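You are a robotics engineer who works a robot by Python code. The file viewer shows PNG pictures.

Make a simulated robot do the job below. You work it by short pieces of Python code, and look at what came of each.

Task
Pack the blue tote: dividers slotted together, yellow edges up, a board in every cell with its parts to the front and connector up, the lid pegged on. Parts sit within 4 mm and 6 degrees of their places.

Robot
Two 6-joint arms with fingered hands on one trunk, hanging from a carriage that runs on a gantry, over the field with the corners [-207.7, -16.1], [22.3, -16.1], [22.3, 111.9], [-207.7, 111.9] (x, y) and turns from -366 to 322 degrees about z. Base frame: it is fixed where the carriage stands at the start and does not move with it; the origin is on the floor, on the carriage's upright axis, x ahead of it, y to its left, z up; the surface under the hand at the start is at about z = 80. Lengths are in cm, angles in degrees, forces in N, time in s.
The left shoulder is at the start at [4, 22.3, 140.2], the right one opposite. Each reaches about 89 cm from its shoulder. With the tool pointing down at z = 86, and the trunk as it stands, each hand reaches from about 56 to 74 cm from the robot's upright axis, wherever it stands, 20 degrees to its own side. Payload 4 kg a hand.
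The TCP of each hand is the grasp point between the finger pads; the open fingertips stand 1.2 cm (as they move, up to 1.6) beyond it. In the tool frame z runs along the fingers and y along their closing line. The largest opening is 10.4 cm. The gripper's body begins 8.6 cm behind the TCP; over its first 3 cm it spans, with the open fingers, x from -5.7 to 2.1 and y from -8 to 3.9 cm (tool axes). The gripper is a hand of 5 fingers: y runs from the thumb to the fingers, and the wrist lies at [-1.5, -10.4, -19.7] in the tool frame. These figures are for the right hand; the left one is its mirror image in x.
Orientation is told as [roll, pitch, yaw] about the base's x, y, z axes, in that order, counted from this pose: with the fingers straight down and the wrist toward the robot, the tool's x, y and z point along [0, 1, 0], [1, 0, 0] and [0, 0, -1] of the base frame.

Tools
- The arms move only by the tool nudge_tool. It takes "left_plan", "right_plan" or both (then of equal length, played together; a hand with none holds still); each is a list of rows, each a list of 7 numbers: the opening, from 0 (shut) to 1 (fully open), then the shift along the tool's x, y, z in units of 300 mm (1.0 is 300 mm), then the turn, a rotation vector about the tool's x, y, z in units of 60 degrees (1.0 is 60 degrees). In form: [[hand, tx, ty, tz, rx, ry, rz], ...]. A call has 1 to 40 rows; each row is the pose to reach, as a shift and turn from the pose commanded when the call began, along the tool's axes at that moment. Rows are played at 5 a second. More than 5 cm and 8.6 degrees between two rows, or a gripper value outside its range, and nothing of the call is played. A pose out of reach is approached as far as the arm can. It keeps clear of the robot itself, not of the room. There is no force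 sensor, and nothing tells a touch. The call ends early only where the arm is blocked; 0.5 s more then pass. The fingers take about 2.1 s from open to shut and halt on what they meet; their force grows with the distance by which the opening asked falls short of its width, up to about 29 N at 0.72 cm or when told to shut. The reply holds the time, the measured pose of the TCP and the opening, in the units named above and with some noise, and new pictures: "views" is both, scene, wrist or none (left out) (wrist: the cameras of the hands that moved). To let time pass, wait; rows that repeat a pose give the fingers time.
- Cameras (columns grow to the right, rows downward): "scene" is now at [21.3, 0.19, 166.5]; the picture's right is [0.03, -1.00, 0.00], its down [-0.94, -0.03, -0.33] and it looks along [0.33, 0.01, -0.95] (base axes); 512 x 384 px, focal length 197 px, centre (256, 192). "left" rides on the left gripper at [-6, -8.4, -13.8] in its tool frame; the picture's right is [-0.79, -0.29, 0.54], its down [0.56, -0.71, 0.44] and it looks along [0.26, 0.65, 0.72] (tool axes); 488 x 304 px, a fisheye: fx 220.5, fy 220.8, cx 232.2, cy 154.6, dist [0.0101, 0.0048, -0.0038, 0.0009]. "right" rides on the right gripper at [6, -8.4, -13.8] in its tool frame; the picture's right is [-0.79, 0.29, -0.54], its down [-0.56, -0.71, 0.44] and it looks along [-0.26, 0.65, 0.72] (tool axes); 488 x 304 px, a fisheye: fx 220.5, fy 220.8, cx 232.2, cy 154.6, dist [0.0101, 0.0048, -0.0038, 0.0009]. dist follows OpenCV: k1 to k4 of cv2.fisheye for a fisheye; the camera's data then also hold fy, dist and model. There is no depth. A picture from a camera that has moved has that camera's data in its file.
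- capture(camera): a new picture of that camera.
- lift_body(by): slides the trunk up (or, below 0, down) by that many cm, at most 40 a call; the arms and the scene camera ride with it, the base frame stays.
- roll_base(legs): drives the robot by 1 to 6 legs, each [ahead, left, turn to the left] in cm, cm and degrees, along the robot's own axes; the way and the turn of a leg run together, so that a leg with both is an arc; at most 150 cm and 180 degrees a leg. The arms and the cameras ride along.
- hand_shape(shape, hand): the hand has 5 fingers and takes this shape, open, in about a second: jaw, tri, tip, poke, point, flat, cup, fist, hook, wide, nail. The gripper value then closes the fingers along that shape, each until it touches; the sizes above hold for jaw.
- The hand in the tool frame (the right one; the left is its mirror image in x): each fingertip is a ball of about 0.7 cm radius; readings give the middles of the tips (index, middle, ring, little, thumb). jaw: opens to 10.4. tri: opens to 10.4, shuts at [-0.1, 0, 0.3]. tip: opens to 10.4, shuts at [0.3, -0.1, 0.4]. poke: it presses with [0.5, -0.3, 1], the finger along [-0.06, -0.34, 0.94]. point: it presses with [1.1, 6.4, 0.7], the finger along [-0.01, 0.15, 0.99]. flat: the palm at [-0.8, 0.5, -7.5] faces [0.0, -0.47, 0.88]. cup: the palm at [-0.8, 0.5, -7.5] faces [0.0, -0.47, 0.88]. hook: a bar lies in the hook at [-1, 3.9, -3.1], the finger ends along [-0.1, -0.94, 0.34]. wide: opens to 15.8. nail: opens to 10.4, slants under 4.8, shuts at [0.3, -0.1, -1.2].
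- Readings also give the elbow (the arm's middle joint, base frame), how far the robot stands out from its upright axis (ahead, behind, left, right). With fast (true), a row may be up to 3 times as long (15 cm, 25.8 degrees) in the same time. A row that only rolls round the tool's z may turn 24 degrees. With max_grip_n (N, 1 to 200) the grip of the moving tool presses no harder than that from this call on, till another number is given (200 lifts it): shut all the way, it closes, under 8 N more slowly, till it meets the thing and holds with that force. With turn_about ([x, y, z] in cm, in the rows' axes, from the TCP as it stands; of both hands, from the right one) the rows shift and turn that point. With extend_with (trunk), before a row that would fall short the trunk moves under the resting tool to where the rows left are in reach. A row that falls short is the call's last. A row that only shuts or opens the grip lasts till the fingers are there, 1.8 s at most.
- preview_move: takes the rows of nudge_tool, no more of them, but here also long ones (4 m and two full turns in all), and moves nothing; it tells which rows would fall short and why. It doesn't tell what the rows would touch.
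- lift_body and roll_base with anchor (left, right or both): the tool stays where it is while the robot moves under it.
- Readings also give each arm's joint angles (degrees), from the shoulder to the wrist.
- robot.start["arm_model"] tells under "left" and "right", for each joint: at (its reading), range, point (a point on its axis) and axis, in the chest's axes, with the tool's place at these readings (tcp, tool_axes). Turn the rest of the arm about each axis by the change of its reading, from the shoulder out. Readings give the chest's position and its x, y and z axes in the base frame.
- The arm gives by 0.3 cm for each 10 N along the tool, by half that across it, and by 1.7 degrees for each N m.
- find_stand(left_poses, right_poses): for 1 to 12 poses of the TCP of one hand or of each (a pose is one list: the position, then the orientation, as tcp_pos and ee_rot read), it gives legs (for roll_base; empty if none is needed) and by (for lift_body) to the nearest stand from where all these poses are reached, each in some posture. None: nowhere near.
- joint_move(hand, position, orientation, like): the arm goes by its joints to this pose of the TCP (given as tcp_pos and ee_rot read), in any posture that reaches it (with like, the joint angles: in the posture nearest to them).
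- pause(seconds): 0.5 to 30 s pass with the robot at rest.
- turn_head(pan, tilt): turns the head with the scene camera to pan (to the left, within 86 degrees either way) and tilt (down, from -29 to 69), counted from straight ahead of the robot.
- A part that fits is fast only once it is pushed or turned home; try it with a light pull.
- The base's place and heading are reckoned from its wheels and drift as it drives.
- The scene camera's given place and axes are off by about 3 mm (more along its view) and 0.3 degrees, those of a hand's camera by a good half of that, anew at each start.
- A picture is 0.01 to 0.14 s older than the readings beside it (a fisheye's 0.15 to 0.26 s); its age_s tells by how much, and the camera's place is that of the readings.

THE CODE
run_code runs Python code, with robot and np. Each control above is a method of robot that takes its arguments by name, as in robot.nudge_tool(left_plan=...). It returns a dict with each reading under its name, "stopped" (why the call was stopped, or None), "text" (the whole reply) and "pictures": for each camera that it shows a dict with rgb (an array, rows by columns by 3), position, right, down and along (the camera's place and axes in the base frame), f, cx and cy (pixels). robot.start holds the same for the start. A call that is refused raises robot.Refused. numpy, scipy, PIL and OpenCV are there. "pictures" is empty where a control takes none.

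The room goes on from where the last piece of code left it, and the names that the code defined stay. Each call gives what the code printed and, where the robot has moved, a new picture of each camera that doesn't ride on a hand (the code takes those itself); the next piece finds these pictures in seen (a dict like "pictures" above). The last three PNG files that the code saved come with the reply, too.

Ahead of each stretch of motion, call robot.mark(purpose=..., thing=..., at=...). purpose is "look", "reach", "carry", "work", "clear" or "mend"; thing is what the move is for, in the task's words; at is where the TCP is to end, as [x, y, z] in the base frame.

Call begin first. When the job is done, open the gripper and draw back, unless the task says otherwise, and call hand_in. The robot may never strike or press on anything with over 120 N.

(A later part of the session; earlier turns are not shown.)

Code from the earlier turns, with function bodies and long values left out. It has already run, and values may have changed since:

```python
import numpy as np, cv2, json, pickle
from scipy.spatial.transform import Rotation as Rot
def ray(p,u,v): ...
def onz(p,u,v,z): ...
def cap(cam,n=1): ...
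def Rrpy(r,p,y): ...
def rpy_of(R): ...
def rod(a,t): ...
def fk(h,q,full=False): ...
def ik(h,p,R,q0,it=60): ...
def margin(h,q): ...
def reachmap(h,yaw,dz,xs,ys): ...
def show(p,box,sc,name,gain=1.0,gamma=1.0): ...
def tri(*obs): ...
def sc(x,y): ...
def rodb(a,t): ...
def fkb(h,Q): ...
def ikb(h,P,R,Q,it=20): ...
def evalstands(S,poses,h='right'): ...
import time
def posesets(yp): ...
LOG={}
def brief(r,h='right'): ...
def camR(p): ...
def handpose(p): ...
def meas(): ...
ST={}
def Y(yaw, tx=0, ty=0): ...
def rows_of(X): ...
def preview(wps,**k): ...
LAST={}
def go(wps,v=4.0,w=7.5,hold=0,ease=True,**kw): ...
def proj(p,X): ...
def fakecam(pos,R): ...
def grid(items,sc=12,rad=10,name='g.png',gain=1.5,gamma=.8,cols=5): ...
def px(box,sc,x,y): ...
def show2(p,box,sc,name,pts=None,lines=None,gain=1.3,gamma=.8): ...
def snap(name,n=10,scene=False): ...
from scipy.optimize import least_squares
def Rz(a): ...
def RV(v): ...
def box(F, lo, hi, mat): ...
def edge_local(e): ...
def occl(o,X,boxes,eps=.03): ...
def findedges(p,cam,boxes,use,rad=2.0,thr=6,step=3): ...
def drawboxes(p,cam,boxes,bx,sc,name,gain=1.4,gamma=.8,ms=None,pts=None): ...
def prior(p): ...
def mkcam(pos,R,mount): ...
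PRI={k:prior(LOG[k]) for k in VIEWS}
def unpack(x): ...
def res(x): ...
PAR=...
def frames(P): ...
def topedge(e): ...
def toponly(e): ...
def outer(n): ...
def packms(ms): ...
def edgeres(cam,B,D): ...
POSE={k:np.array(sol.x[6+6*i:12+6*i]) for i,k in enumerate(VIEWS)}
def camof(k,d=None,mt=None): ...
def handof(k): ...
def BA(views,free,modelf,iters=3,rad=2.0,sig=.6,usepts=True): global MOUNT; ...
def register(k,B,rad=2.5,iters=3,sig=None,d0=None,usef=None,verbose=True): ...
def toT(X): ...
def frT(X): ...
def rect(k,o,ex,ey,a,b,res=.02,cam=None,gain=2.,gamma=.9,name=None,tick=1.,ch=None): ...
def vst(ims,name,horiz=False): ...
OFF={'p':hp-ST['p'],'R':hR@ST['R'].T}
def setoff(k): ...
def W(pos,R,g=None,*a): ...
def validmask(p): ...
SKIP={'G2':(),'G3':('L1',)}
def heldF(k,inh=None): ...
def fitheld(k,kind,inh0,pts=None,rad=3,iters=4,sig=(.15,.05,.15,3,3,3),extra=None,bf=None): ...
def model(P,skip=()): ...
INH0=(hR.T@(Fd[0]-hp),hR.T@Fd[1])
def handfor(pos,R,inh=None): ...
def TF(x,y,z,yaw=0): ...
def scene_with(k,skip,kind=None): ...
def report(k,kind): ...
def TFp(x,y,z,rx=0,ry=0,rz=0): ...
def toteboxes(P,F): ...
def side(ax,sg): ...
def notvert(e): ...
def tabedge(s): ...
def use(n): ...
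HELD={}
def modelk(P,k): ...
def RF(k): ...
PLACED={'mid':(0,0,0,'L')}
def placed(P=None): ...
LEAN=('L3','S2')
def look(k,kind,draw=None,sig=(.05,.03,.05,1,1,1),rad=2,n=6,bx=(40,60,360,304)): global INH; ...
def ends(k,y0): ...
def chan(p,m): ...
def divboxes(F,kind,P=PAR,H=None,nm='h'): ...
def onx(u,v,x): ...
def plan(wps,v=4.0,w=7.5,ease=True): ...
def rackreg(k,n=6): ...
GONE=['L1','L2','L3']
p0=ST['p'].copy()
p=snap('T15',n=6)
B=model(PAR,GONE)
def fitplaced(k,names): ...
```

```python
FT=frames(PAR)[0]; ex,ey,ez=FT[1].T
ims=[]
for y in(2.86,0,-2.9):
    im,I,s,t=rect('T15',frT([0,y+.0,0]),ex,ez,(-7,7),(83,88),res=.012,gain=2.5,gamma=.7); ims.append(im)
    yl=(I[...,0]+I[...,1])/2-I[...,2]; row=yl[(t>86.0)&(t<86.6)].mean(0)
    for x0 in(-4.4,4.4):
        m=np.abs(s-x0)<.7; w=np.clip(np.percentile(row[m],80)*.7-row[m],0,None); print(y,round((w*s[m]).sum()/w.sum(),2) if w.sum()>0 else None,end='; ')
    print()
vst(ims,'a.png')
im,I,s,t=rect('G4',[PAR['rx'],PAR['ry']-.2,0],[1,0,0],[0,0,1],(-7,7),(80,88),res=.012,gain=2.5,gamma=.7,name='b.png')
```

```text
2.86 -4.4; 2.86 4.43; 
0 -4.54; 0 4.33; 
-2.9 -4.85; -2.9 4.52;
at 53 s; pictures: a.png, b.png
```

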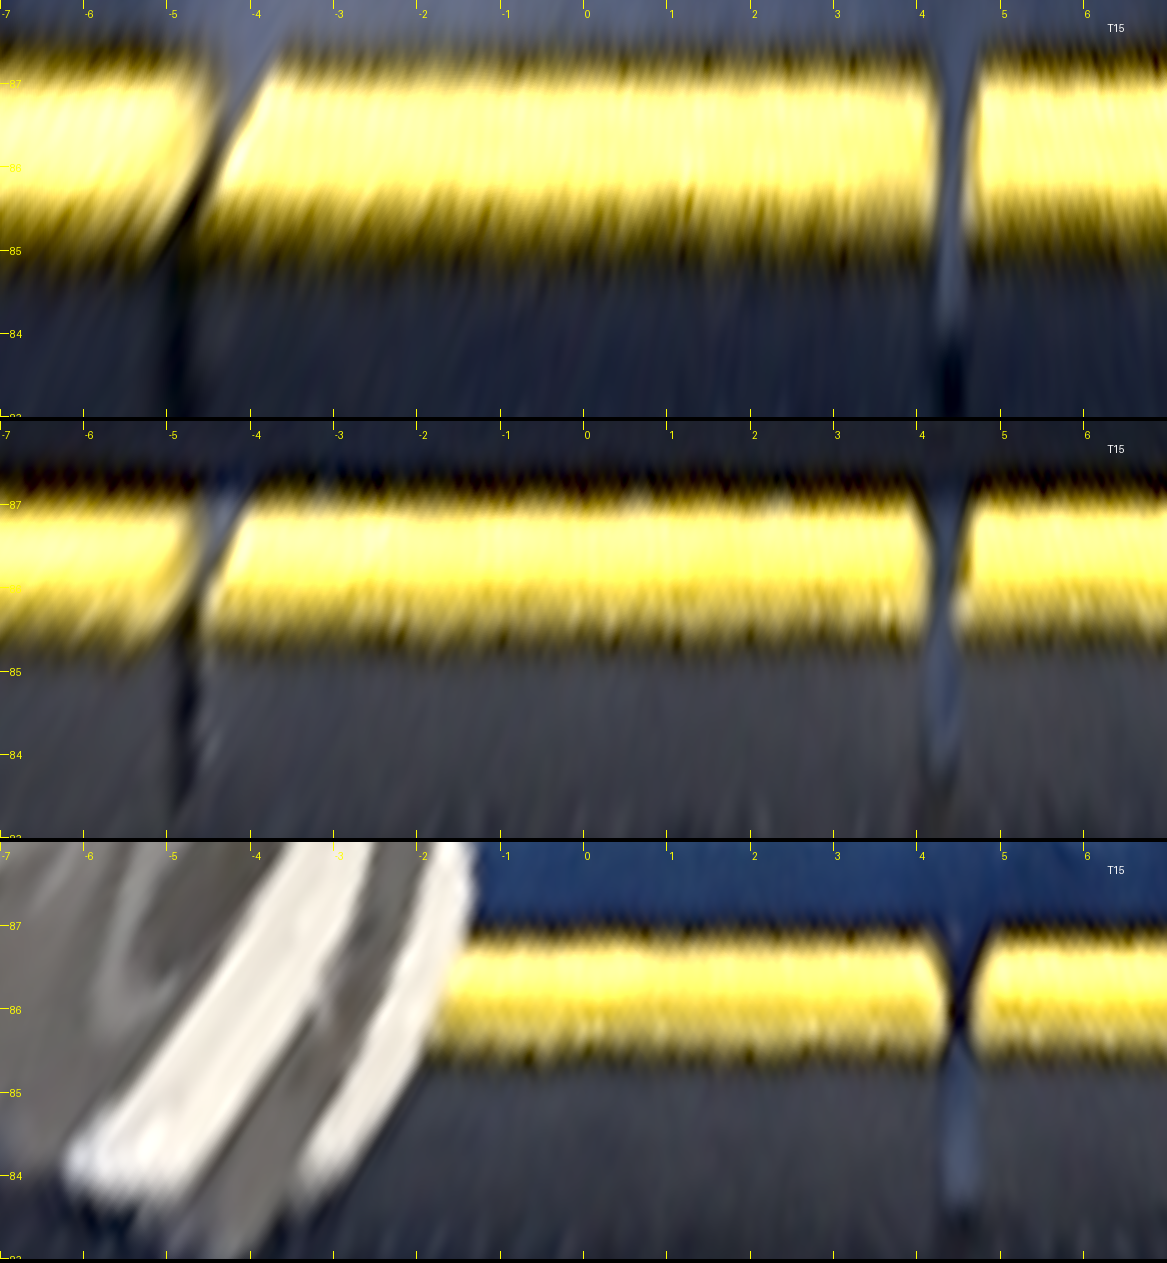

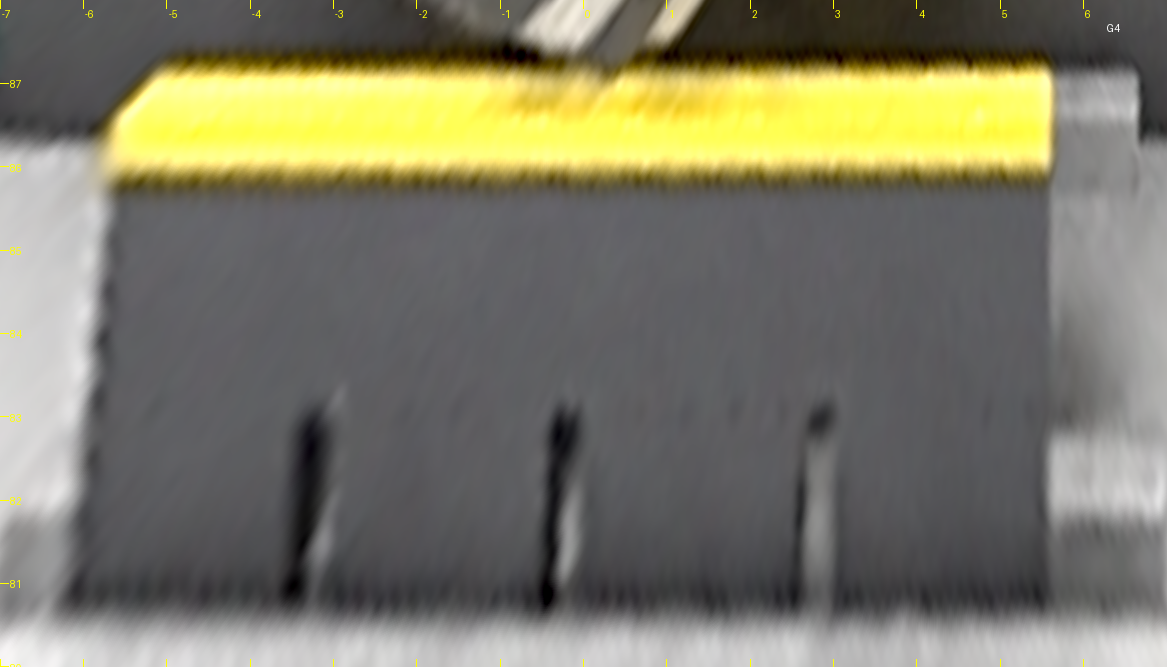

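```python
OFF['p']=np.array([0,0,-.12]); OFF['R']=RV([-.1,-.1,.05])
Fd=RF('S1'); gp,gR=handfor(*Fd,inh=(np.array([0.0,-.1,-.65]),INH0[1]@RV([0,0,-3]))); print(gp,rpy_of(gR))
robot.mark(purpose='reach',thing='short divider',at=list(map(float,gp)))
r=go([W(gp+[0,1.2,5.6],gR),W(gp+[0,0,2.8],gR,None,3),W(gp,gR,None,2)],hold=2)
LEAN=('S1','S2')
def rackreg(k,n=6):
    p=snap(k,n=n); B=model(PAR,GONE); register(k,B,usef=lambda n: False if n[1:3] in LEAN else use(n),sig=[.15]*3+[.3]*3,rad=3); setoff(k); return p
p=rackreg('G8'); hp,hR=handof('G8'); INH=(hR.T@(Fd[0]-hp),hR.T@Fd[1]); print(INH[0])
GONE=['L1','L2','L3','S1']
INH=fitheld('G8','S',INH,rad=4,sig=(.1,.2,.05,1,.3,.5),extra=model(PAR,GONE)); print(INH[0],Rot.from_matrix(INH0[1].T@INH[1]).as_euler('xyz',degrees=True),r['right_fingertips'])
B=model(PAR,GONE); B.update(divboxes(heldF('G8'),'S')); drawboxes(p,camof('G8'),B,(40,60,360,304),4,'b.png')
```

```text
[ 39.02 -12.74  85.98] [  0.01  -0.19 -87.06]
t 54.4 rows 8 stopped None | at [ 39.  -12.8  85.8] [  0.06  -0.07 -87.26] err [-0.02 -0.06 -0.29] [ 0.02 -0.14 -0.15] gap 1.95 chest 150.08
G8 n 159 med 0.06 hand [ 39.04 -12.67  85.91] [ -0.34  -0.34 -87.34] | minus cmd [ 0.02  0.07 -0.19] [-0.27  0.25 -0.23]
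[-0.03 -0.03 -0.72]
held: n 36 med 0.18 d [ 0.04  0.01 -0.01 -0.51  0.05 -0.01] +- [0.02 0.04 0.05 0.95 0.27 0.37]
[ 0.01 -0.05 -0.71] [-0.35 -0.31 -2.73] [[0.7, 1.64, 0.4], [-1.06, 1.57, 0.31], [-2.57, -0.75, -5.62], [-4.19, -0.95, -6.22], [-0.06, -1.66, 0.24]]
at 54 s; pictures: scene, b.png
```

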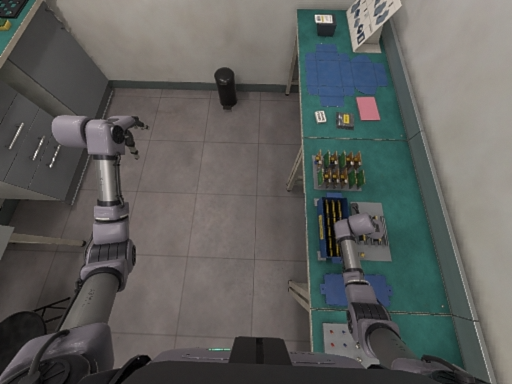

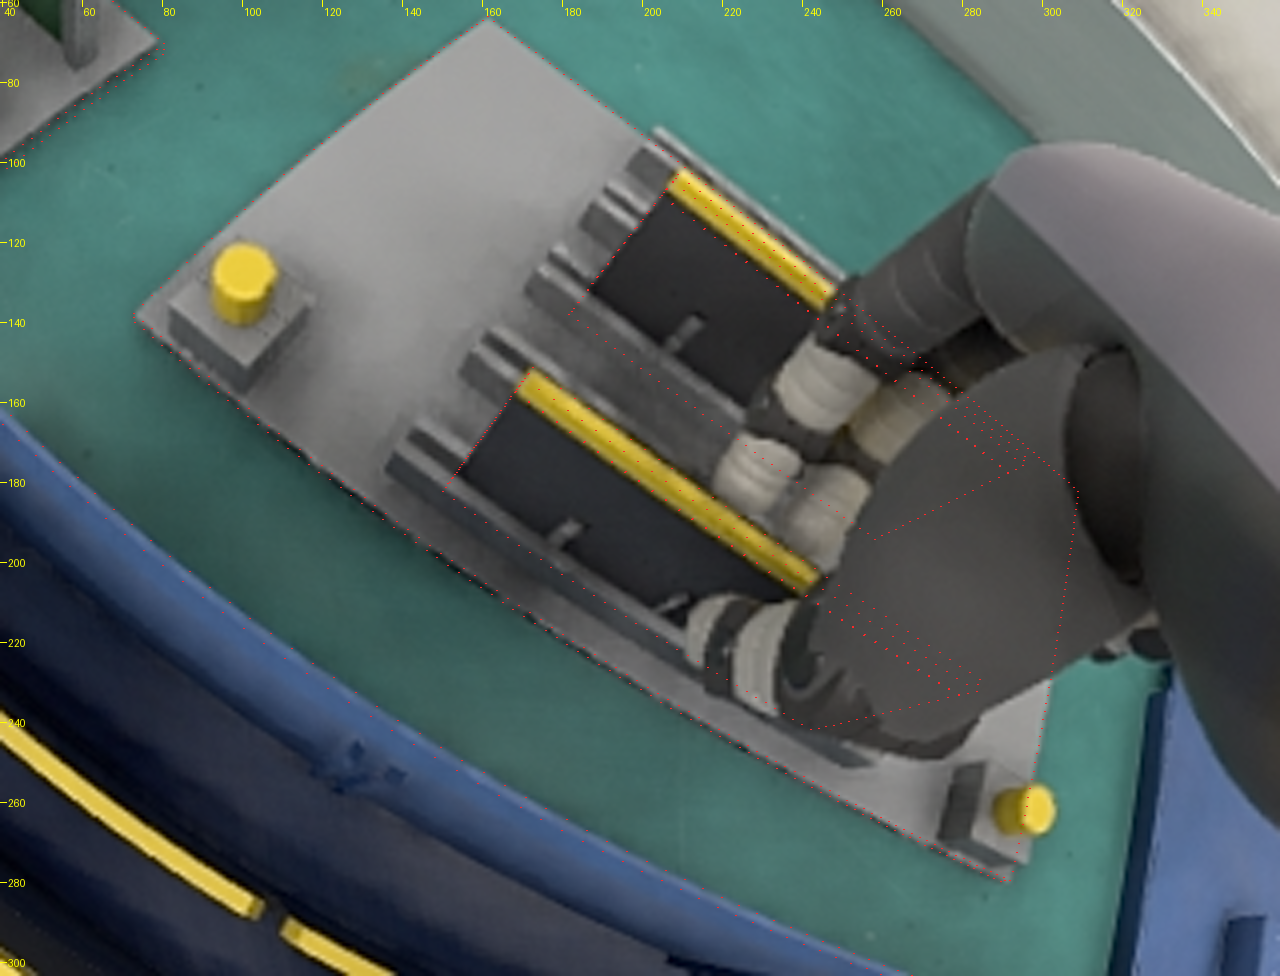

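```python
r=go([(ST['p']+[0.0,-.05,0],ST['R'],0.0)],hold=3,max_grip_n=22)
print(r['right_fingertips'])
robot.mark(purpose='carry',thing='short divider',at=[43.5,0,88])
p0=ST['p'].copy()
INH=(np.array([.02,-.12,-.8]),INH0[1]@RV([2.5,0,-4]))
OFF['p']=np.array([0.05,-.05,-.15]); OFF['R']=RV([-.15,-.1,-.05])
tp,tR=handfor(*TF(4.42,0,96.3,90)); print(tp,rpy_of(tR))
wps=[(p0+[0,0,2.5],ST['R'],None,1.5),(p0+[0,0,8.8],Rz(8)@ST['R'],None,3),W((p0+tp)/2*[1,1,0]+[0,0,96.4],Rz(-40)@tR),W(tp,tR)]
preview(wps)
r=go(wps,v=3.8,hold=2)
LEAN=('S2',)
look('T16','S',draw='b.png',sig=(.1,.06,.1,3,2,2),rad=4,bx=(60,60,380,304))
```

```text
t 56.8 rows 4 stopped None | at [ 39.14 -13.02  85.87] [  0.18  -0.06 -87.19] err [ 0.12 -0.23 -0.23] [ 0.03 -0.26 -0.08] gap 0.17 chest 150.08
[[0.58, 0.51, 0.31], [-1.01, 0.48, 0.34], [-2.71, -0.59, -6.51], [-4.26, -0.8, -6.93], [0.02, -0.7, 0.17]]
[43.64 -0.04 95.51] [-0.07 -2.68  3.78]
16 rows: every row is in reach
right fingertips at the last pose, as now bent (base frame): [[44.0, 0.5, 95.2], [44.2, -1.1, 95.2], [42.9, -2.9, 102.0], [42.7, -4.4, 102.4], [42.9, -0.2, 95.3]]
t 60.5 rows 18 stopped None | at [43.61 -0.01 95.41] [ 0.29 -2.6   4.02] err [ 0.02 -0.03 -0.24] [0.2  0.01 0.2 ] gap 0.12 chest 150.08
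T16 n 175 med 0.15 hand [43.74  0.06 95.39] [-0.34 -2.6   3.43] | minus cmd [ 0.15  0.05 -0.26] [-0.42 -0.03 -0.42]
held: n 59 med 0.11 d [ 0.04 -0.    0.07  1.14  0.75 -1.21] +- [0.03 0.04 0.06 0.48 0.5  0.43]
top mid [ 4.54  0.15 96.25]  bot + [ 4.57  5.61 90.12]  bot - [ 4.26 -5.52 90.32]  rot [ 1.19  1.04 88.43]
inh [ 0.07 -0.09 -0.86] [ 3.62  0.9  -5.17]
at 61 s; pictures: scene, b.png
```

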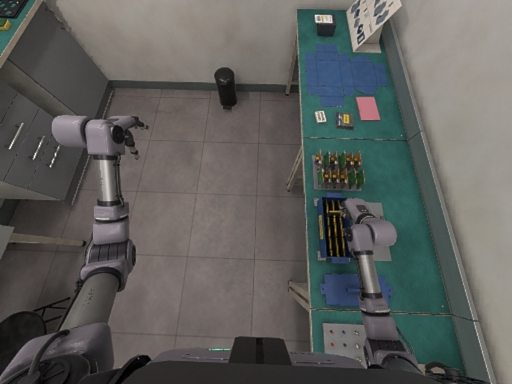

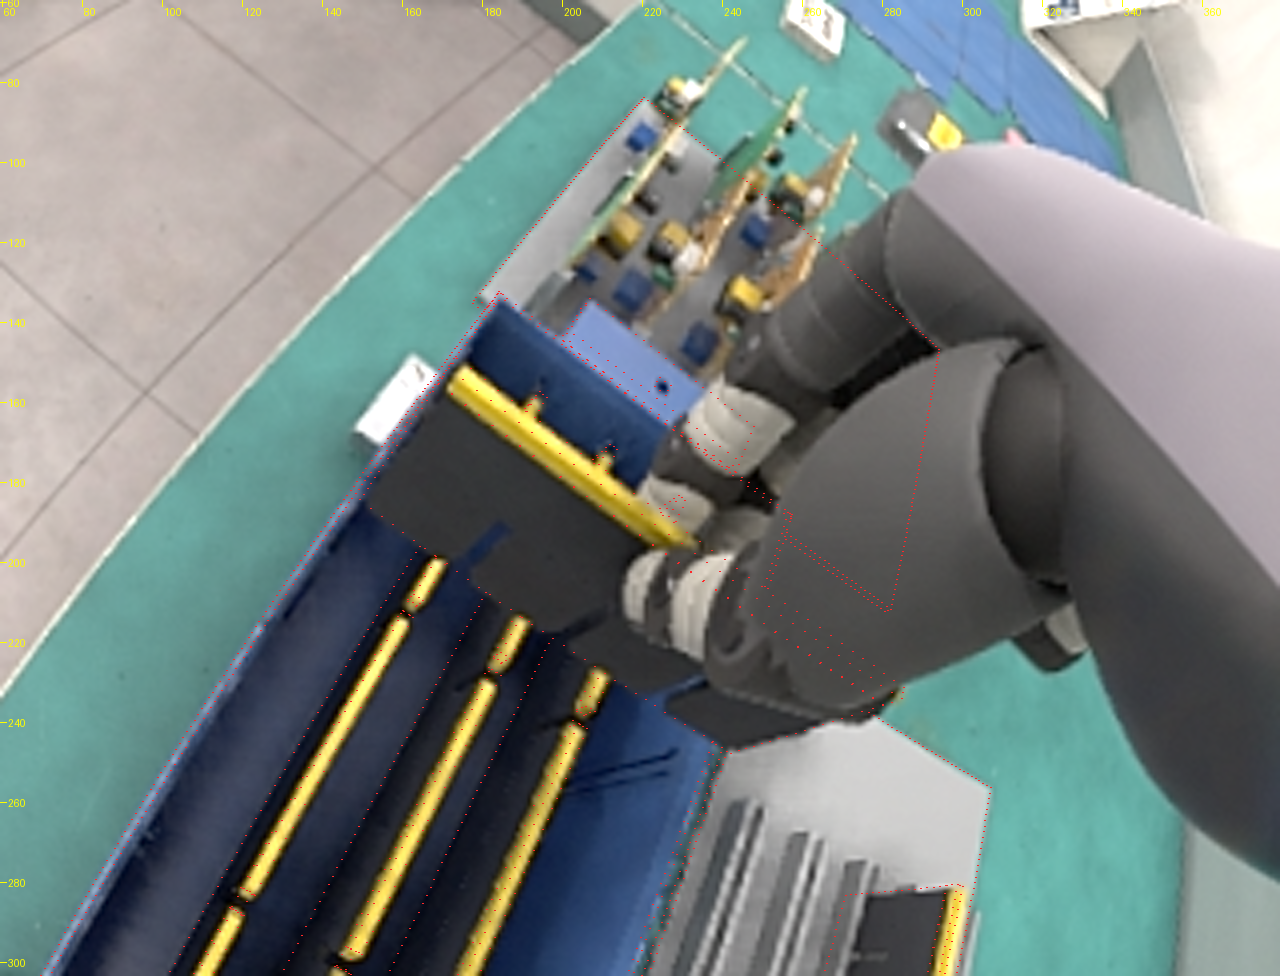

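```python
PAR.update(pz=86.65,Pmidx=-.1,Pmidy=0,Pbackx=.08,Pbacky=-2.89,Pfrontx=0,Pfronty=2.86,Pfarx=4.42,Pfary=0,Pnearx=-4.42,Pneary=0)
PLK={'mid':(0,'L'),'back':(0,'L'),'front':(0,'L'),'far':(90,'S'),'near':(90,'S')}
INTOTE=['mid','back','front']
def placed(P=None,which=None):
    P=P or PAR; B={}; F=frames(P)[0]
    for n in (INTOTE if which is None else which):
        yaw,kind=PLK[n]; B.update(divboxes((F[0]+F[1]@[P['P'+n+'x'],P['P'+n+'y'],P['pz']],F[1]@Rz(yaw)),kind,P,nm='P'+n))
    for s in(-1,1):
        B['ribs%d'%s]=box(F,[min(s*12.55,s*13.3),-5.5,81],[max(s*12.55,s*13.3),5.5,87.5],'blue')
    return B
PLV={'T6':['mid'],'T7':['mid'],'T10':['mid','back'],'T12':[], 'T14':[],'T15':['mid','back','front'],'T16':['mid','back','front'],'G8':[]}
for k in('T6','T7'): SKIP[k]=('L1','L2','L3','S2')
for k in('T10','T12','T14','T15'): SKIP[k]=('L1','L2','L3','S2')
SKIP['G8']=('L1','L2','L3','S2'); SKIP['T16']=('L1','L2','L3','S1','S2'); SKIP['G1']=('S2',)
def occ(k,inh,h): return {'occ':box(heldF(k,inh),[-h,-.4,-6.3],[h,.4,.3],'dark')}
I2=(np.array([.13,.16,-.75]),INH0[1]@Rot.from_euler('xyz',[8.5,-.3,-3.7],degrees=True).as_matrix())
I3=(np.array([.12,-.19,-.93]),INH0[1]@Rot.from_euler('xyz',[2.2,0,-4.26],degrees=True).as_matrix())
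HELD.update(T6=occ('T6',I2,13.3),T7=occ('T7',I2,13.3),T12=occ('T12',I3,13.3),T14=occ('T14',I3,13.3),T16=occ('T16',INH,5.9))
def modelk(P,k):
    B=model(P,SKIP.get(k,())); B.update(HELD.get(k,{}))
    if PLV.get(k): B.update(placed(P,PLV[k]))
    return B
VIEWS=['PR0','A1_r','W1','W2','W3b','G1','T1','T2','T7','T10','T14','T15','G8','T16']
FREE=[k for k in PAR if k not in('tabh','S1x','bhx','H','z0','labx','Pfarx','Pfary','Pnearx','Pneary')]
t=time.time(); BA(VIEWS,FREE,modelk,iters=2,rad=2); print(time.time()-t)
for k,nm in(('T16','a.png'),):
    B=modelk(PAR,k); drawboxes(LOG[k],camof(k),B,(60,100,320,304),5,nm,ms=findedges(LOG[k],camof(k),B,use))
```

```text
{'PR0': (299, 0.2), 'A1_r': (90, 0.12), 'W1': (239, 0.23), 'W2': (330, 0.08), 'W3b': (410, 0.1), 'G1': (397, 0.07), 'T1': (419, 0.12), 'T2': (435, 0.12), 'T7': (345, 0.1), 'T10': (575, 0.1), 'T14': (305, 0.08), 'T15': (692, 0.13), 'G8': (193, 0.07), 'T16': (347, 0.11)}
mount [ 0.06  0.06 -0.   -0.13 -0.07  0.12] +- [0.06 0.06 0.15 0.1  0.09 0.11]
PR0 [ 0.03  0.12 -0.07  0.09  0.08  0.11]
A1_r [-0.03  0.03  0.03 -0.05  0.02  0.09]
W1 [-0.06 -0.09  0.06 -0.12 -0.06  0.07]
W2 [ 0.11  0.15  0.2  -0.15 -0.14  0.98]
W3b [ 0.08 -0.01  0.02  0.17 -0.07 -0.01]
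G1 [ 0.01 -0.03 -0.02  0.14 -0.08  0.11]
T1 [-0.03 -0.14  0.08  0.02 -0.06 -0.02]
T2 [-0.04 -0.02 -0.03 -0.01 -0.05 -0.04]
T7 [-0.19 -0.01 -0.03  0.07 -0.13  0.17]
T10 [ 0.06  0.07 -0.01 -0.05 -0.13  0.02]
T14 [ 0.07  0.02  0.03 -0.03  0.04 -0.07]
T15 [ 0.07  0.05  0.01 -0.06 -0.1  -0.02]
G8 [ 0.01  0.07 -0.03 -0.04  0.13 -0.02]
T16 [ 0.06  0.04 -0.05 -0.34 -0.03 -0.45]
tx 38.97(0.05), ty -0.10(0.05), tyaw -0.03(0.15), Lx 13.53(0.04), Ly 5.97(0.02), zr 88.70(0.16), tabx 2.18(0.01), taby 3.51(0.02), rx 39.01(0.08), ry -19.12(0.09), ryaw 0.08(0.16), rhx 14.01(0.05), rhy 7.80(0.03), rz 80.57(0.17), dt 0.14(0.00), dband 0.56(0.01), dz 86.65(0.16), LL 12.91(0.05), SL 5.59(0.03), L1x 0.02(0.03), L1y 3.19(0.03), L2x 0.02(0.03), L2y -3.18(0.03), L3x 0.00(0.03), L3y -6.36(0.04), S1y 6.42(0.03), S2x 0.00(0.04), S2y -0.02(0.03), slot 4.47(0.02), slw 0.28(0.01), bx 68.90(0.13), by -5.60(0.10), byaw -0.04(0.20), bhy 12.22(0.04), rimw 0.16(0.01), labh 5.50(0.03), labz 84.76(0.16), labv 1.89(0.02), hole 14.60(0.05), holer 0.23(0.01), pz 86.43(0.16), Pmidx -0.11(0.02), Pmidy -0.09(0.01), Pbackx 0.11(0.03), Pbacky -2.97(0.02), Pfrontx 0.02(0.04), Pfronty 2.83(0.01)
83.05024027824402
at 61 s; pictures: a.png
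```

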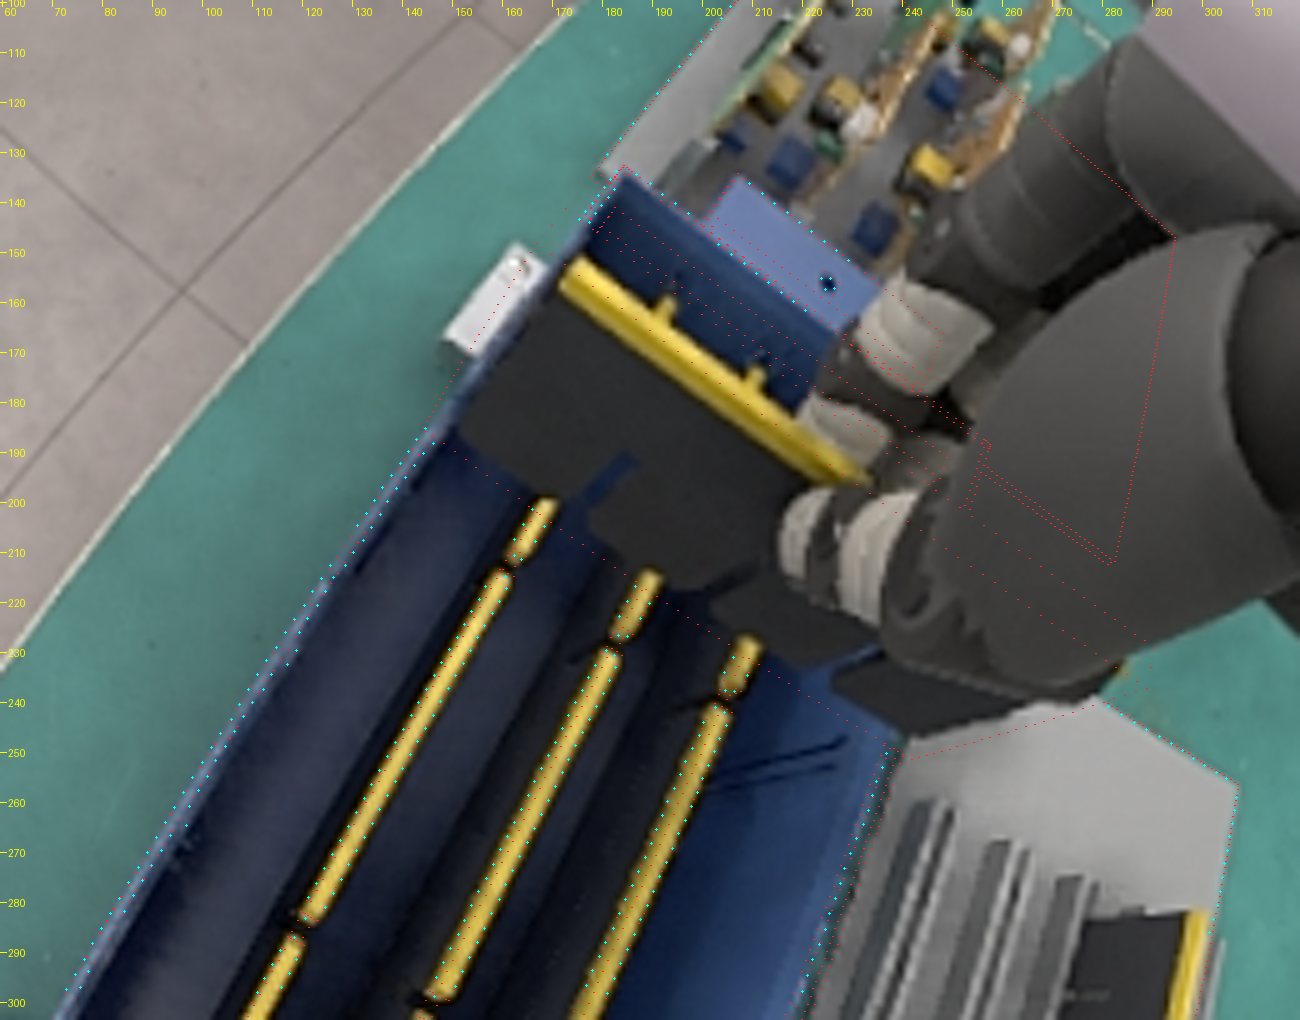

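```python
def divboxes(F,kind,P=PAR,H=None,nm='h'):
    B={};h=P['LL'] if kind=='L' else P['SL'];t=P['dt'];H=H or P['H']
    B['d'+nm]=box(F,[-h,-t*.85,-H],[h,t*.85,-P['dband']],'body')
    segs=[(-h,h)] if kind=='S' else [(-h,-P['slot']-P['slw']),(-P['slot']+P['slw'],P['slot']-P['slw']),(P['slot']+P['slw'],h)]
    for i,(a,b) in enumerate(segs): B['y%s%d'%(nm,i)]=box(F,[a,-t,-P['dband']],[b,t,0],'yellow')
    return B
def look(k,kind,draw=None,sig=(.05,.03,.05,1,1,1),rad=2,n=6,bx=(40,60,360,304),sc=4):
    global INH
    p=snap(k,n=n); PRI[k]=prior(p); POSE[k]=np.zeros(6)
    B0=model(PAR,skip=GONE); B0.update(placed()); B=dict(B0); F=heldF(k); h=PAR[kind+'L']+.4
    B['occ']=box(F,[-h,-.5,-6.3],[h,.5,.3],'dark')
    register(k,B,usef=lambda n: False if (n[1:3] in LEAN) else use(n),rad=3)
    INH=fitheld(k,kind,INH,rad=rad,iters=4,sig=sig,extra=B0); report(k,kind); setoff(k)
    print('inh',INH[0],Rot.from_matrix(INH0[1].T@INH[1]).as_euler('xyz',degrees=True))
    if draw:
        B0.update(divboxes(heldF(k),kind)); drawboxes(p,camof(k),{a:b for a,b in B0.items() if a[:4]!='ribs'},bx,sc,draw,gain=2)
PAR['H']=6.04
INH=fitheld('T16','S',INH,pts=[([5.59,.12,-6.04],(151,185.5)),([-5.59,.12,-6.04],(241,247))],rad=1.5,sig=(.06,.06,.06,2,1,2)); report('T16','S')
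OFF['p']=np.array([0.08,0,-.2]); OFF['R']=RV([0,0,0.])
w1=W(*handfor(*TF(4.43,-.03,95.5,90))); w2=W(*handfor(*TF(4.43,-.03,94.1,90)))
r=go([(w1[0],w1[1],None,.8),(w2[0],w2[1],None,.6)],w=3,hold=2,ease=False)
look('T17','S',draw='b.png',bx=(110,120,290,290),sc=7)
FT=frames(PAR)[0]; ex,ey,ez=FT[1].T
rect('T17',frT([0,-5.3,0]),ex,ez,(1,8),(81,91),res=.012,gain=2.4,name='a.png')
```

```text
held: n 59 med 0.11 d [-0.03 -0.04  0.02  0.06  0.04  0.03] +- [0.03 0.03 0.04 0.47 0.43 0.38]
top mid [ 4.6   0.15 96.29]  bot + [ 4.61  5.64 90.16]  bot - [ 4.32 -5.54 90.34]  rot [ 1.26  0.91 88.5 ]
t 61.8 rows 6 stopped None | at [43.47 -0.18 93.41] [ 0.71 -4.1   5.01] err [ 0.04 -0.03 -0.01] [ 0.1  -0.15  0.04] gap 0.12 chest 150.08
T17 n 356 med 0.09 hand [43.54 -0.12 93.38] [ 0.59 -4.08  4.85] | minus cmd [ 0.1   0.03 -0.04] [-0.02 -0.14 -0.13]
held: n 56 med 0.11 d [ 0.05  0.01  0.01  0.31 -0.25  0.05] +- [0.02 0.02 0.03 0.34 0.41 0.3 ]
top mid [ 4.45  0.05 94.27]  bot + [ 4.44  5.67 88.26]  bot - [ 4.42 -5.52 88.21]  rot [ 0.17 -0.23 89.92]
inh [ 0.08 -0.05 -0.9 ] [ 4.    0.69 -5.1 ]
at 62 s; pictures: scene, b.png, a.png
```

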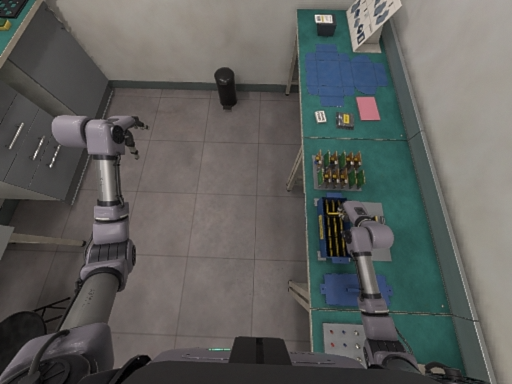

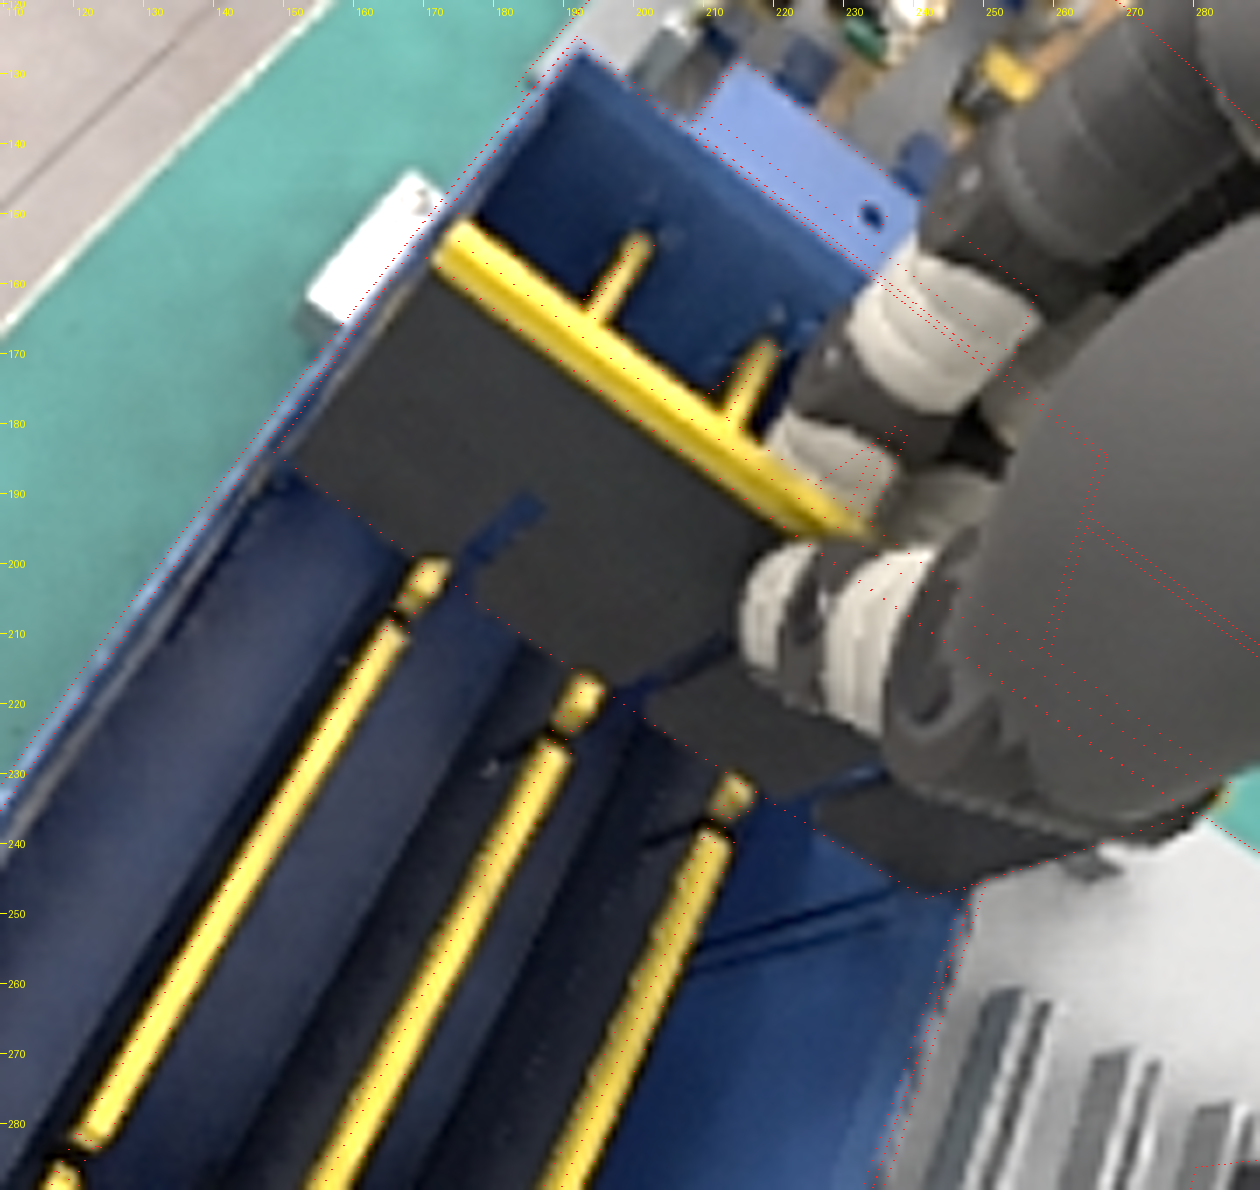

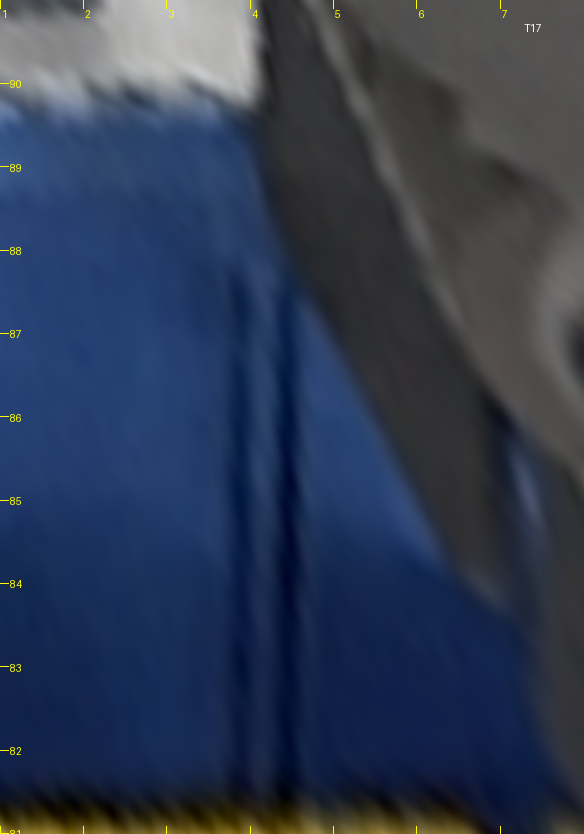

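```python
p0=ST['p'].copy()
r=go([(p0+[0,-.08,-.6],ST['R'],None,.5),(p0+[0,-.08,-2.6],ST['R'],None,.6)],hold=2,ease=False)
look('T18','S',draw='b.png',bx=(110,110,290,280),sc=6)
```

```text
t 63.9 rows 7 stopped None | at [43.43 -0.28 90.73] [ 0.81 -4.16  4.98] err [-0.   -0.05 -0.09] [ 0.2  -0.2   0.02] gap 0.12 chest 150.08
T18 n 394 med 0.12 hand [43.51 -0.12 90.75] [ 0.6  -4.15  4.78] | minus cmd [ 0.08  0.11 -0.07] [-0.01 -0.21 -0.2 ]
held: n 61 med 0.10 d [ 0.07  0.02  0.02  0.24 -0.46 -0.55] +- [0.02 0.02 0.03 0.23 0.47 0.3 ]
top mid [ 4.41  0.1  91.66]  bot + [ 4.44  5.77 85.69]  bot - [ 4.3  -5.42 85.55]  rot [ 0.35 -0.69 89.3 ]
inh [ 0.14 -0.06 -0.92] [ 4.23  0.27 -5.68]
at 64 s; pictures: scene, b.png
```

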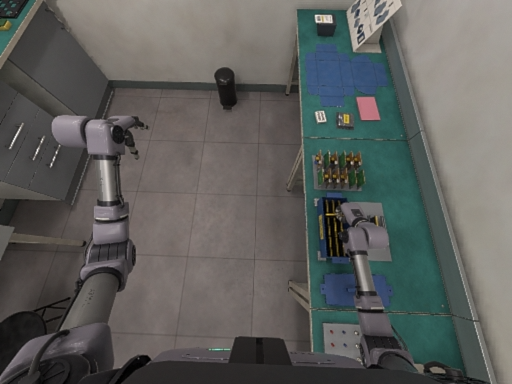

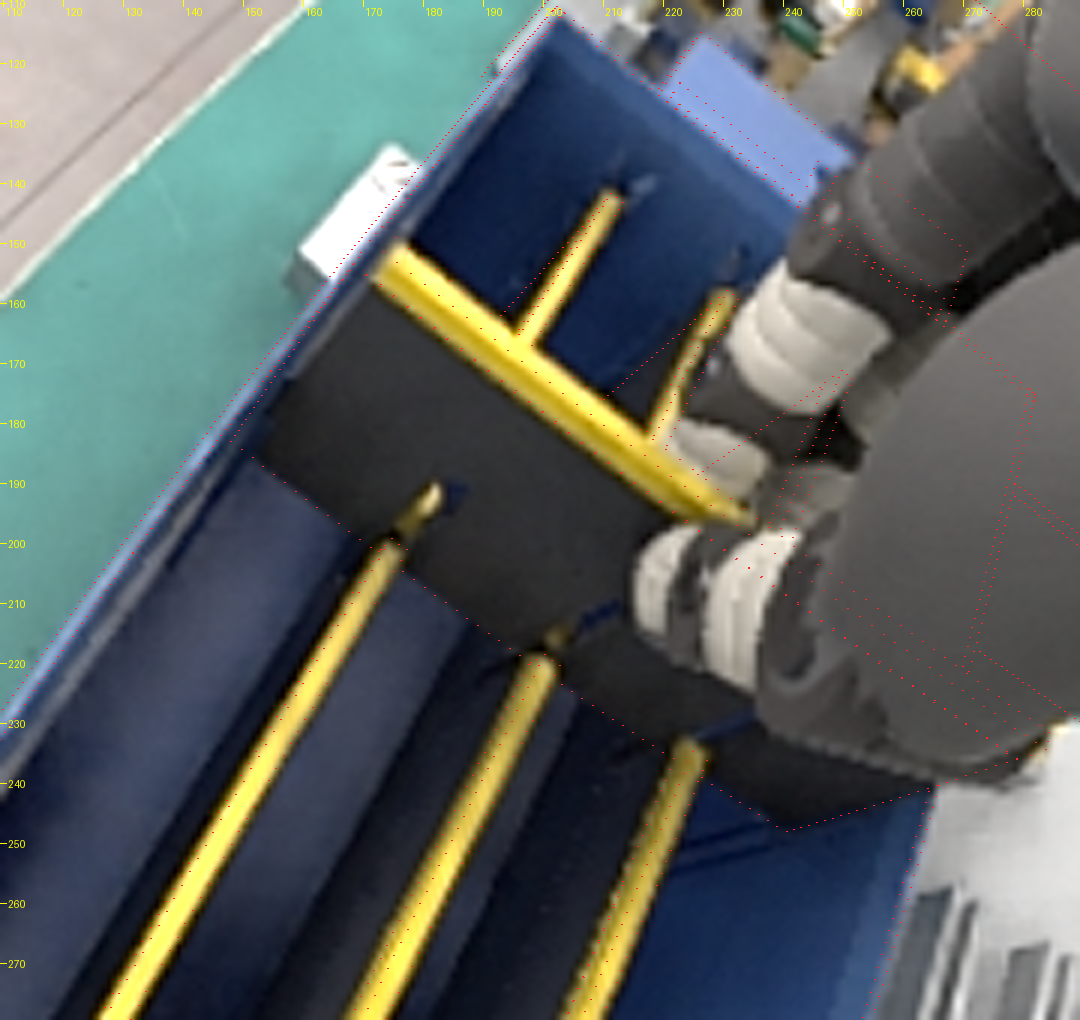

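```python
p0=ST['p'].copy()
r=go([(p0+[0,-.08,-3.0],ST['R'],None,.7)],hold=2,ease=False)
look('T19','S',draw='b.png',bx=(110,90,300,280),sc=6,sig=(.03,.03,.1,.5,.5,.5))
```

```text
t 65.3 rows 7 stopped None | at [43.46 -0.25 87.65] [ 0.84 -4.08  4.98] err [ 0.03  0.05 -0.17] [ 0.23 -0.12  0.02] gap 0.12 chest 150.08
T19 n 440 med 0.15 hand [43.59 -0.1  87.72] [ 0.6  -4.12  4.79] | minus cmd [ 0.16  0.2  -0.1 ] [-0.   -0.19 -0.19]
held: n 43 med 0.13 d [ 0.02  0.   -0.02  0.15  0.14  0.4 ] +- [0.03 0.03 0.05 0.25 0.39 0.31]
top mid [ 4.49  0.14 88.61]  bot + [ 4.46  5.8  82.62]  bot - [ 4.41 -5.39 82.51]  rot [ 0.52 -0.56 89.71]
inh [ 0.17 -0.06 -0.89] [ 4.39  0.38 -5.27]
at 65 s; pictures: scene, b.png
```

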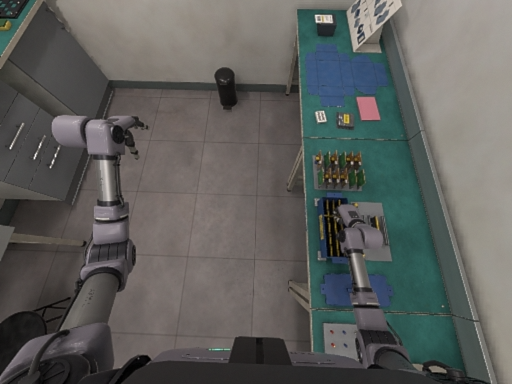

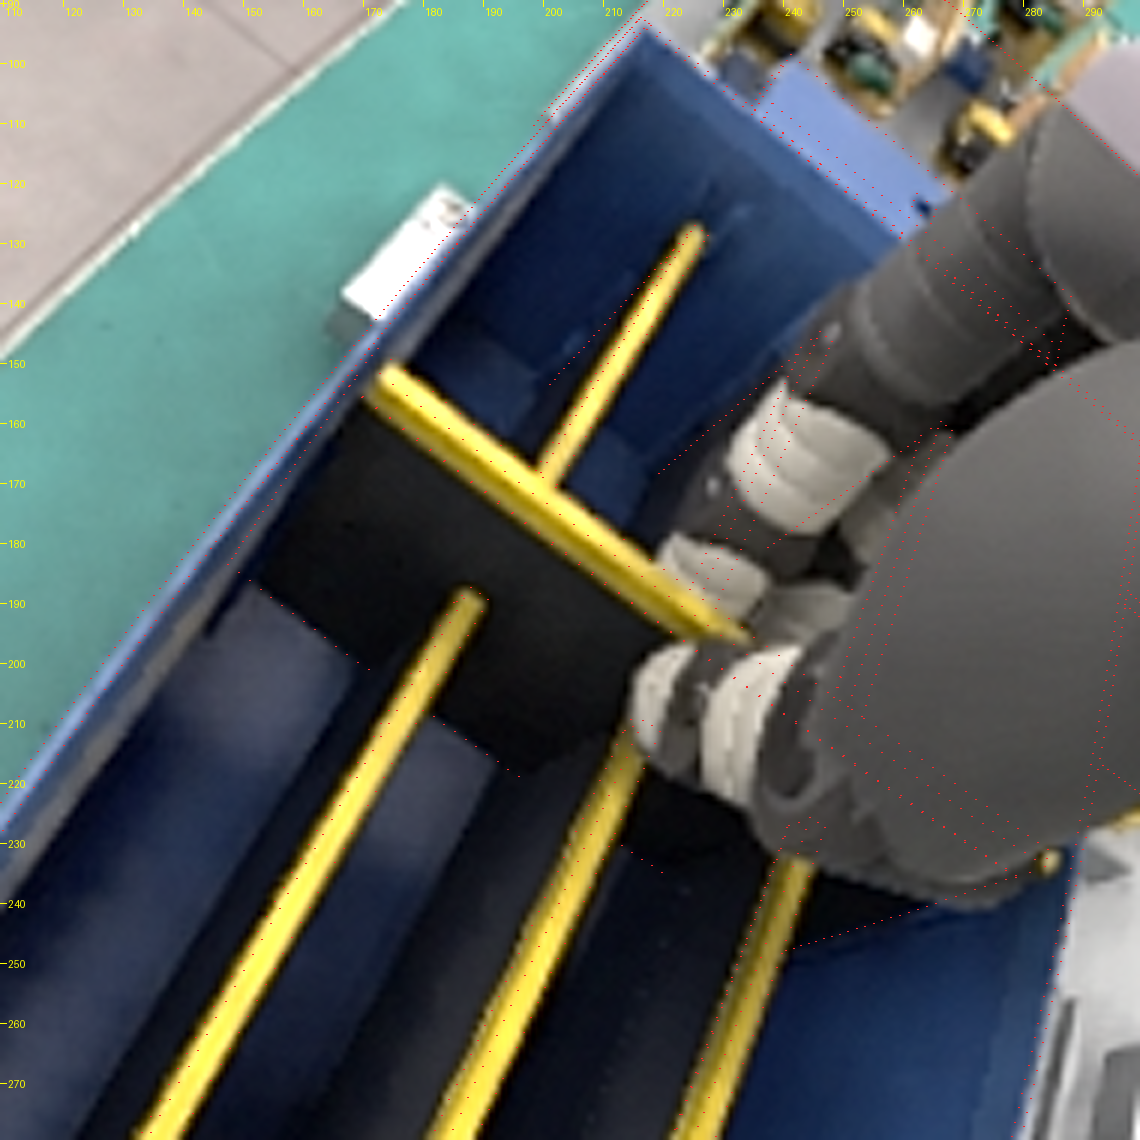

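```python
robot.mark(purpose='clear',thing='short divider',at=[43.5,0,91])
r=go([(ST['p'],ST['R'],.17)])
INTOTE=['mid','back','front','far']
def tote_look(k,draw='b.png',bx=(60,60,360,304),sc=4,n=6,excl=(),extra=None):
    p=snap(k,n=n); B=model(PAR,GONE); B.update(placed()); B.update(extra or {})
    register(k,B,usef=lambda n: False if (n[1:3] in LEAN or any(n[1:].startswith(e) for e in excl)) else use(n),rad=3); setoff(k)
    if draw: drawboxes(p,camof(k),{a:b for a,b in B.items() if a[:4]!='ribs'},bx,sc,draw,gain=2)
    return p
p=tote_look('T20',excl=('Pfar',),bx=(110,90,300,280),sc=6)
```

```text
t 66.8 rows 1 stopped None | at [43.33 -0.47 87.7 ] [ 0.71 -4.09  5.01] err [-0.1  -0.16 -0.12] [ 0.1  -0.14  0.04] gap 1.66 chest 150.08
T20 n 460 med 0.18 hand [43.5  -0.34 87.71] [ 0.46 -4.06  4.82] | minus cmd [ 0.06 -0.04 -0.11] [-0.15 -0.13 -0.17]
at 67 s; pictures: scene, b.png
```

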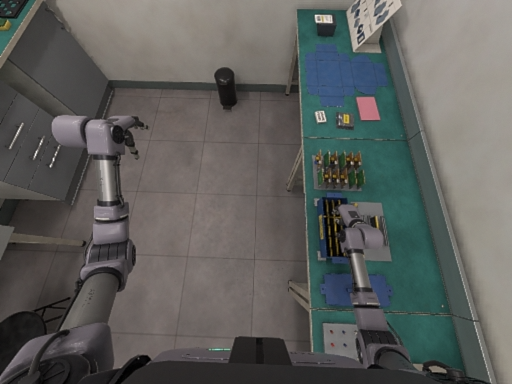

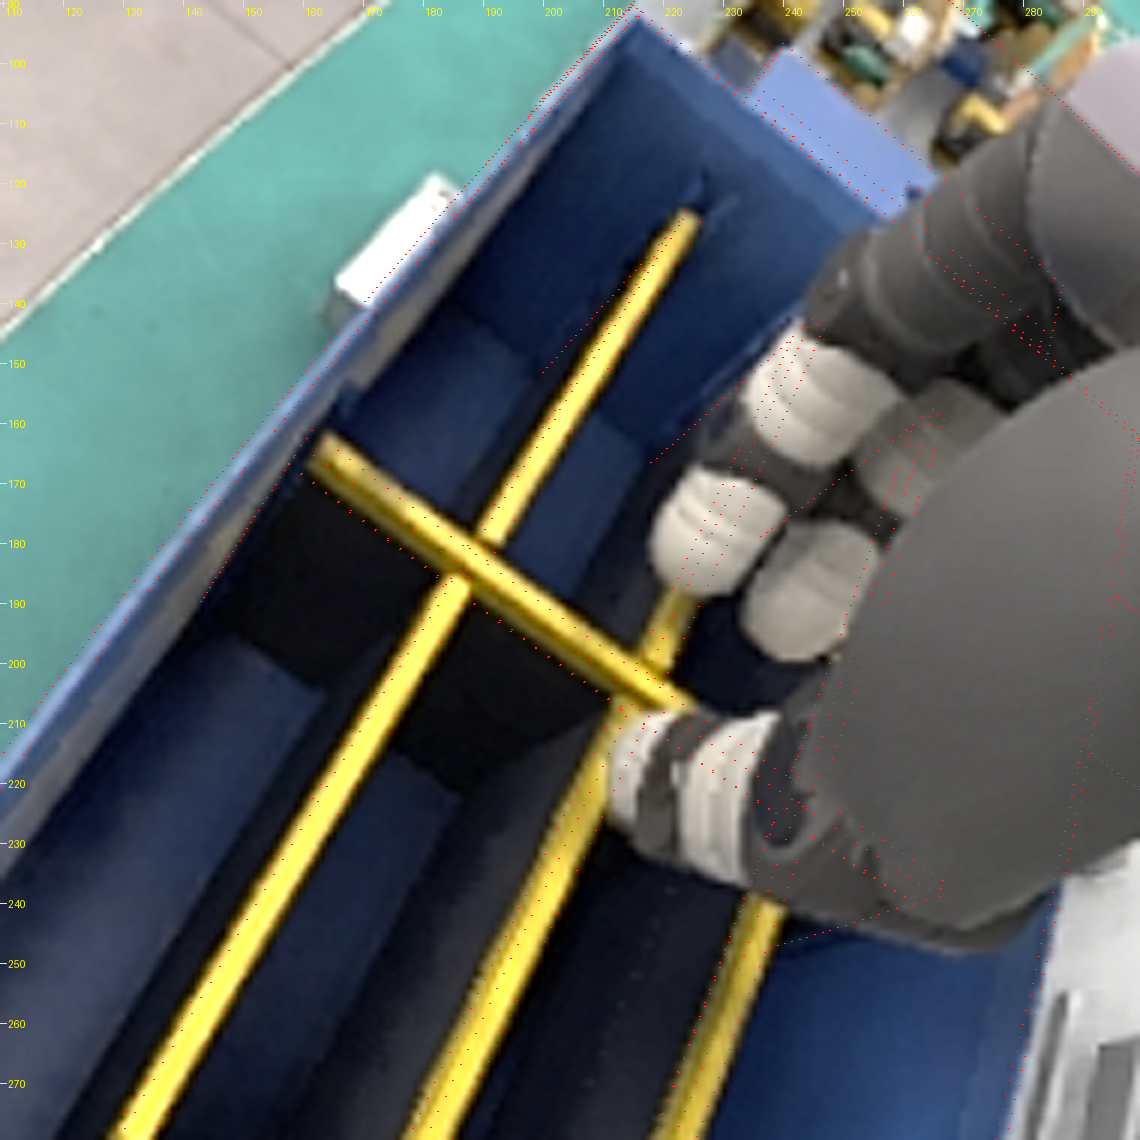

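```python
p=cap('right',4); print(np.abs(p['fl']-LOG['T20']['fl']).mean())
robot.mark(purpose='reach',thing='short divider',at=[39,-19.4,86])
p0=ST['p'].copy()
r=go([(p0+[0,0,3.2],Rz(-4)@ST['R'],None,2.5),W([41.5,-3.5,93.5],Y(-45))],hold=2)
p=tote_look('T21',excl=('Pfar',),bx=(40,100,300,304),sc=5)
def fitP(views,n,free=('x','y','z','tilt')):
    yaw,kind=PLK[n]; d=np.zeros(4)
    def bb(d):
        F=(frT([PAR['P'+n+'x']+d[0],PAR['P'+n+'y']+d[1],PAR['pz']+d[2]]),Rz(PAR['tyaw']+yaw)@RV([0,d[3],0])); return divboxes(F,kind,nm='Q')
    oth=model(PAR,GONE); oth.update(placed(which=[m for m in INTOTE if m!=n]))
    for it in range(4):
        DD={}
        for k in views:
            B=dict(oth); B.update(bb(d)); DD[k]=packms(findedges(LOG[k],camof(k),B,lambda a:(lambda e:e[0]==0) if a[:2]=='yQ' else False,rad=3.5 if it<3 else 1.5))
        def res(d):
            e=np.concatenate([edgeres(camof(k),bb(d),DD[k]) for k in views]); return np.r_[d/[.15,.15,1,2],e/.6/(1+(e/.5)**2)**.25]
        s=least_squares(res,d); d=s.x
    print(n,'dx,dy,dz,pitch',d,'+-',np.sqrt(np.diag(np.linalg.inv(s.jac.T@s.jac))),[sum(len(v) for v in DD[k].values()) for k in views]); return d
fitP(['T20','T21'],'far'); fitP(['T21'],'far')
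```

```text
1.1362124466733774
t 69.4 rows 12 stopped None | at [41.49 -3.75 93.48] [  0.16  -0.05 -45.  ] err [ 0.06 -0.29 -0.12] [-0.08 -0.28 -0.17] gap 1.66 chest 150.08
T21 n 565 med 0.24 hand [41.56 -3.47 93.47] [  0.05  -0.34 -45.03] | minus cmd [ 0.13 -0.01 -0.14] [-0.36 -0.41 -0.2 ]
far dx,dy,dz,pitch [ 0.09  0.    0.08 -0.08] +- [0.01 0.15 0.05 0.51] [28, 67]
far dx,dy,dz,pitch [ 0.09 -0.    0.07  0.26] +- [0.09 0.15 0.52 0.77] [67]
at 69 s; pictures: scene, b.png
```

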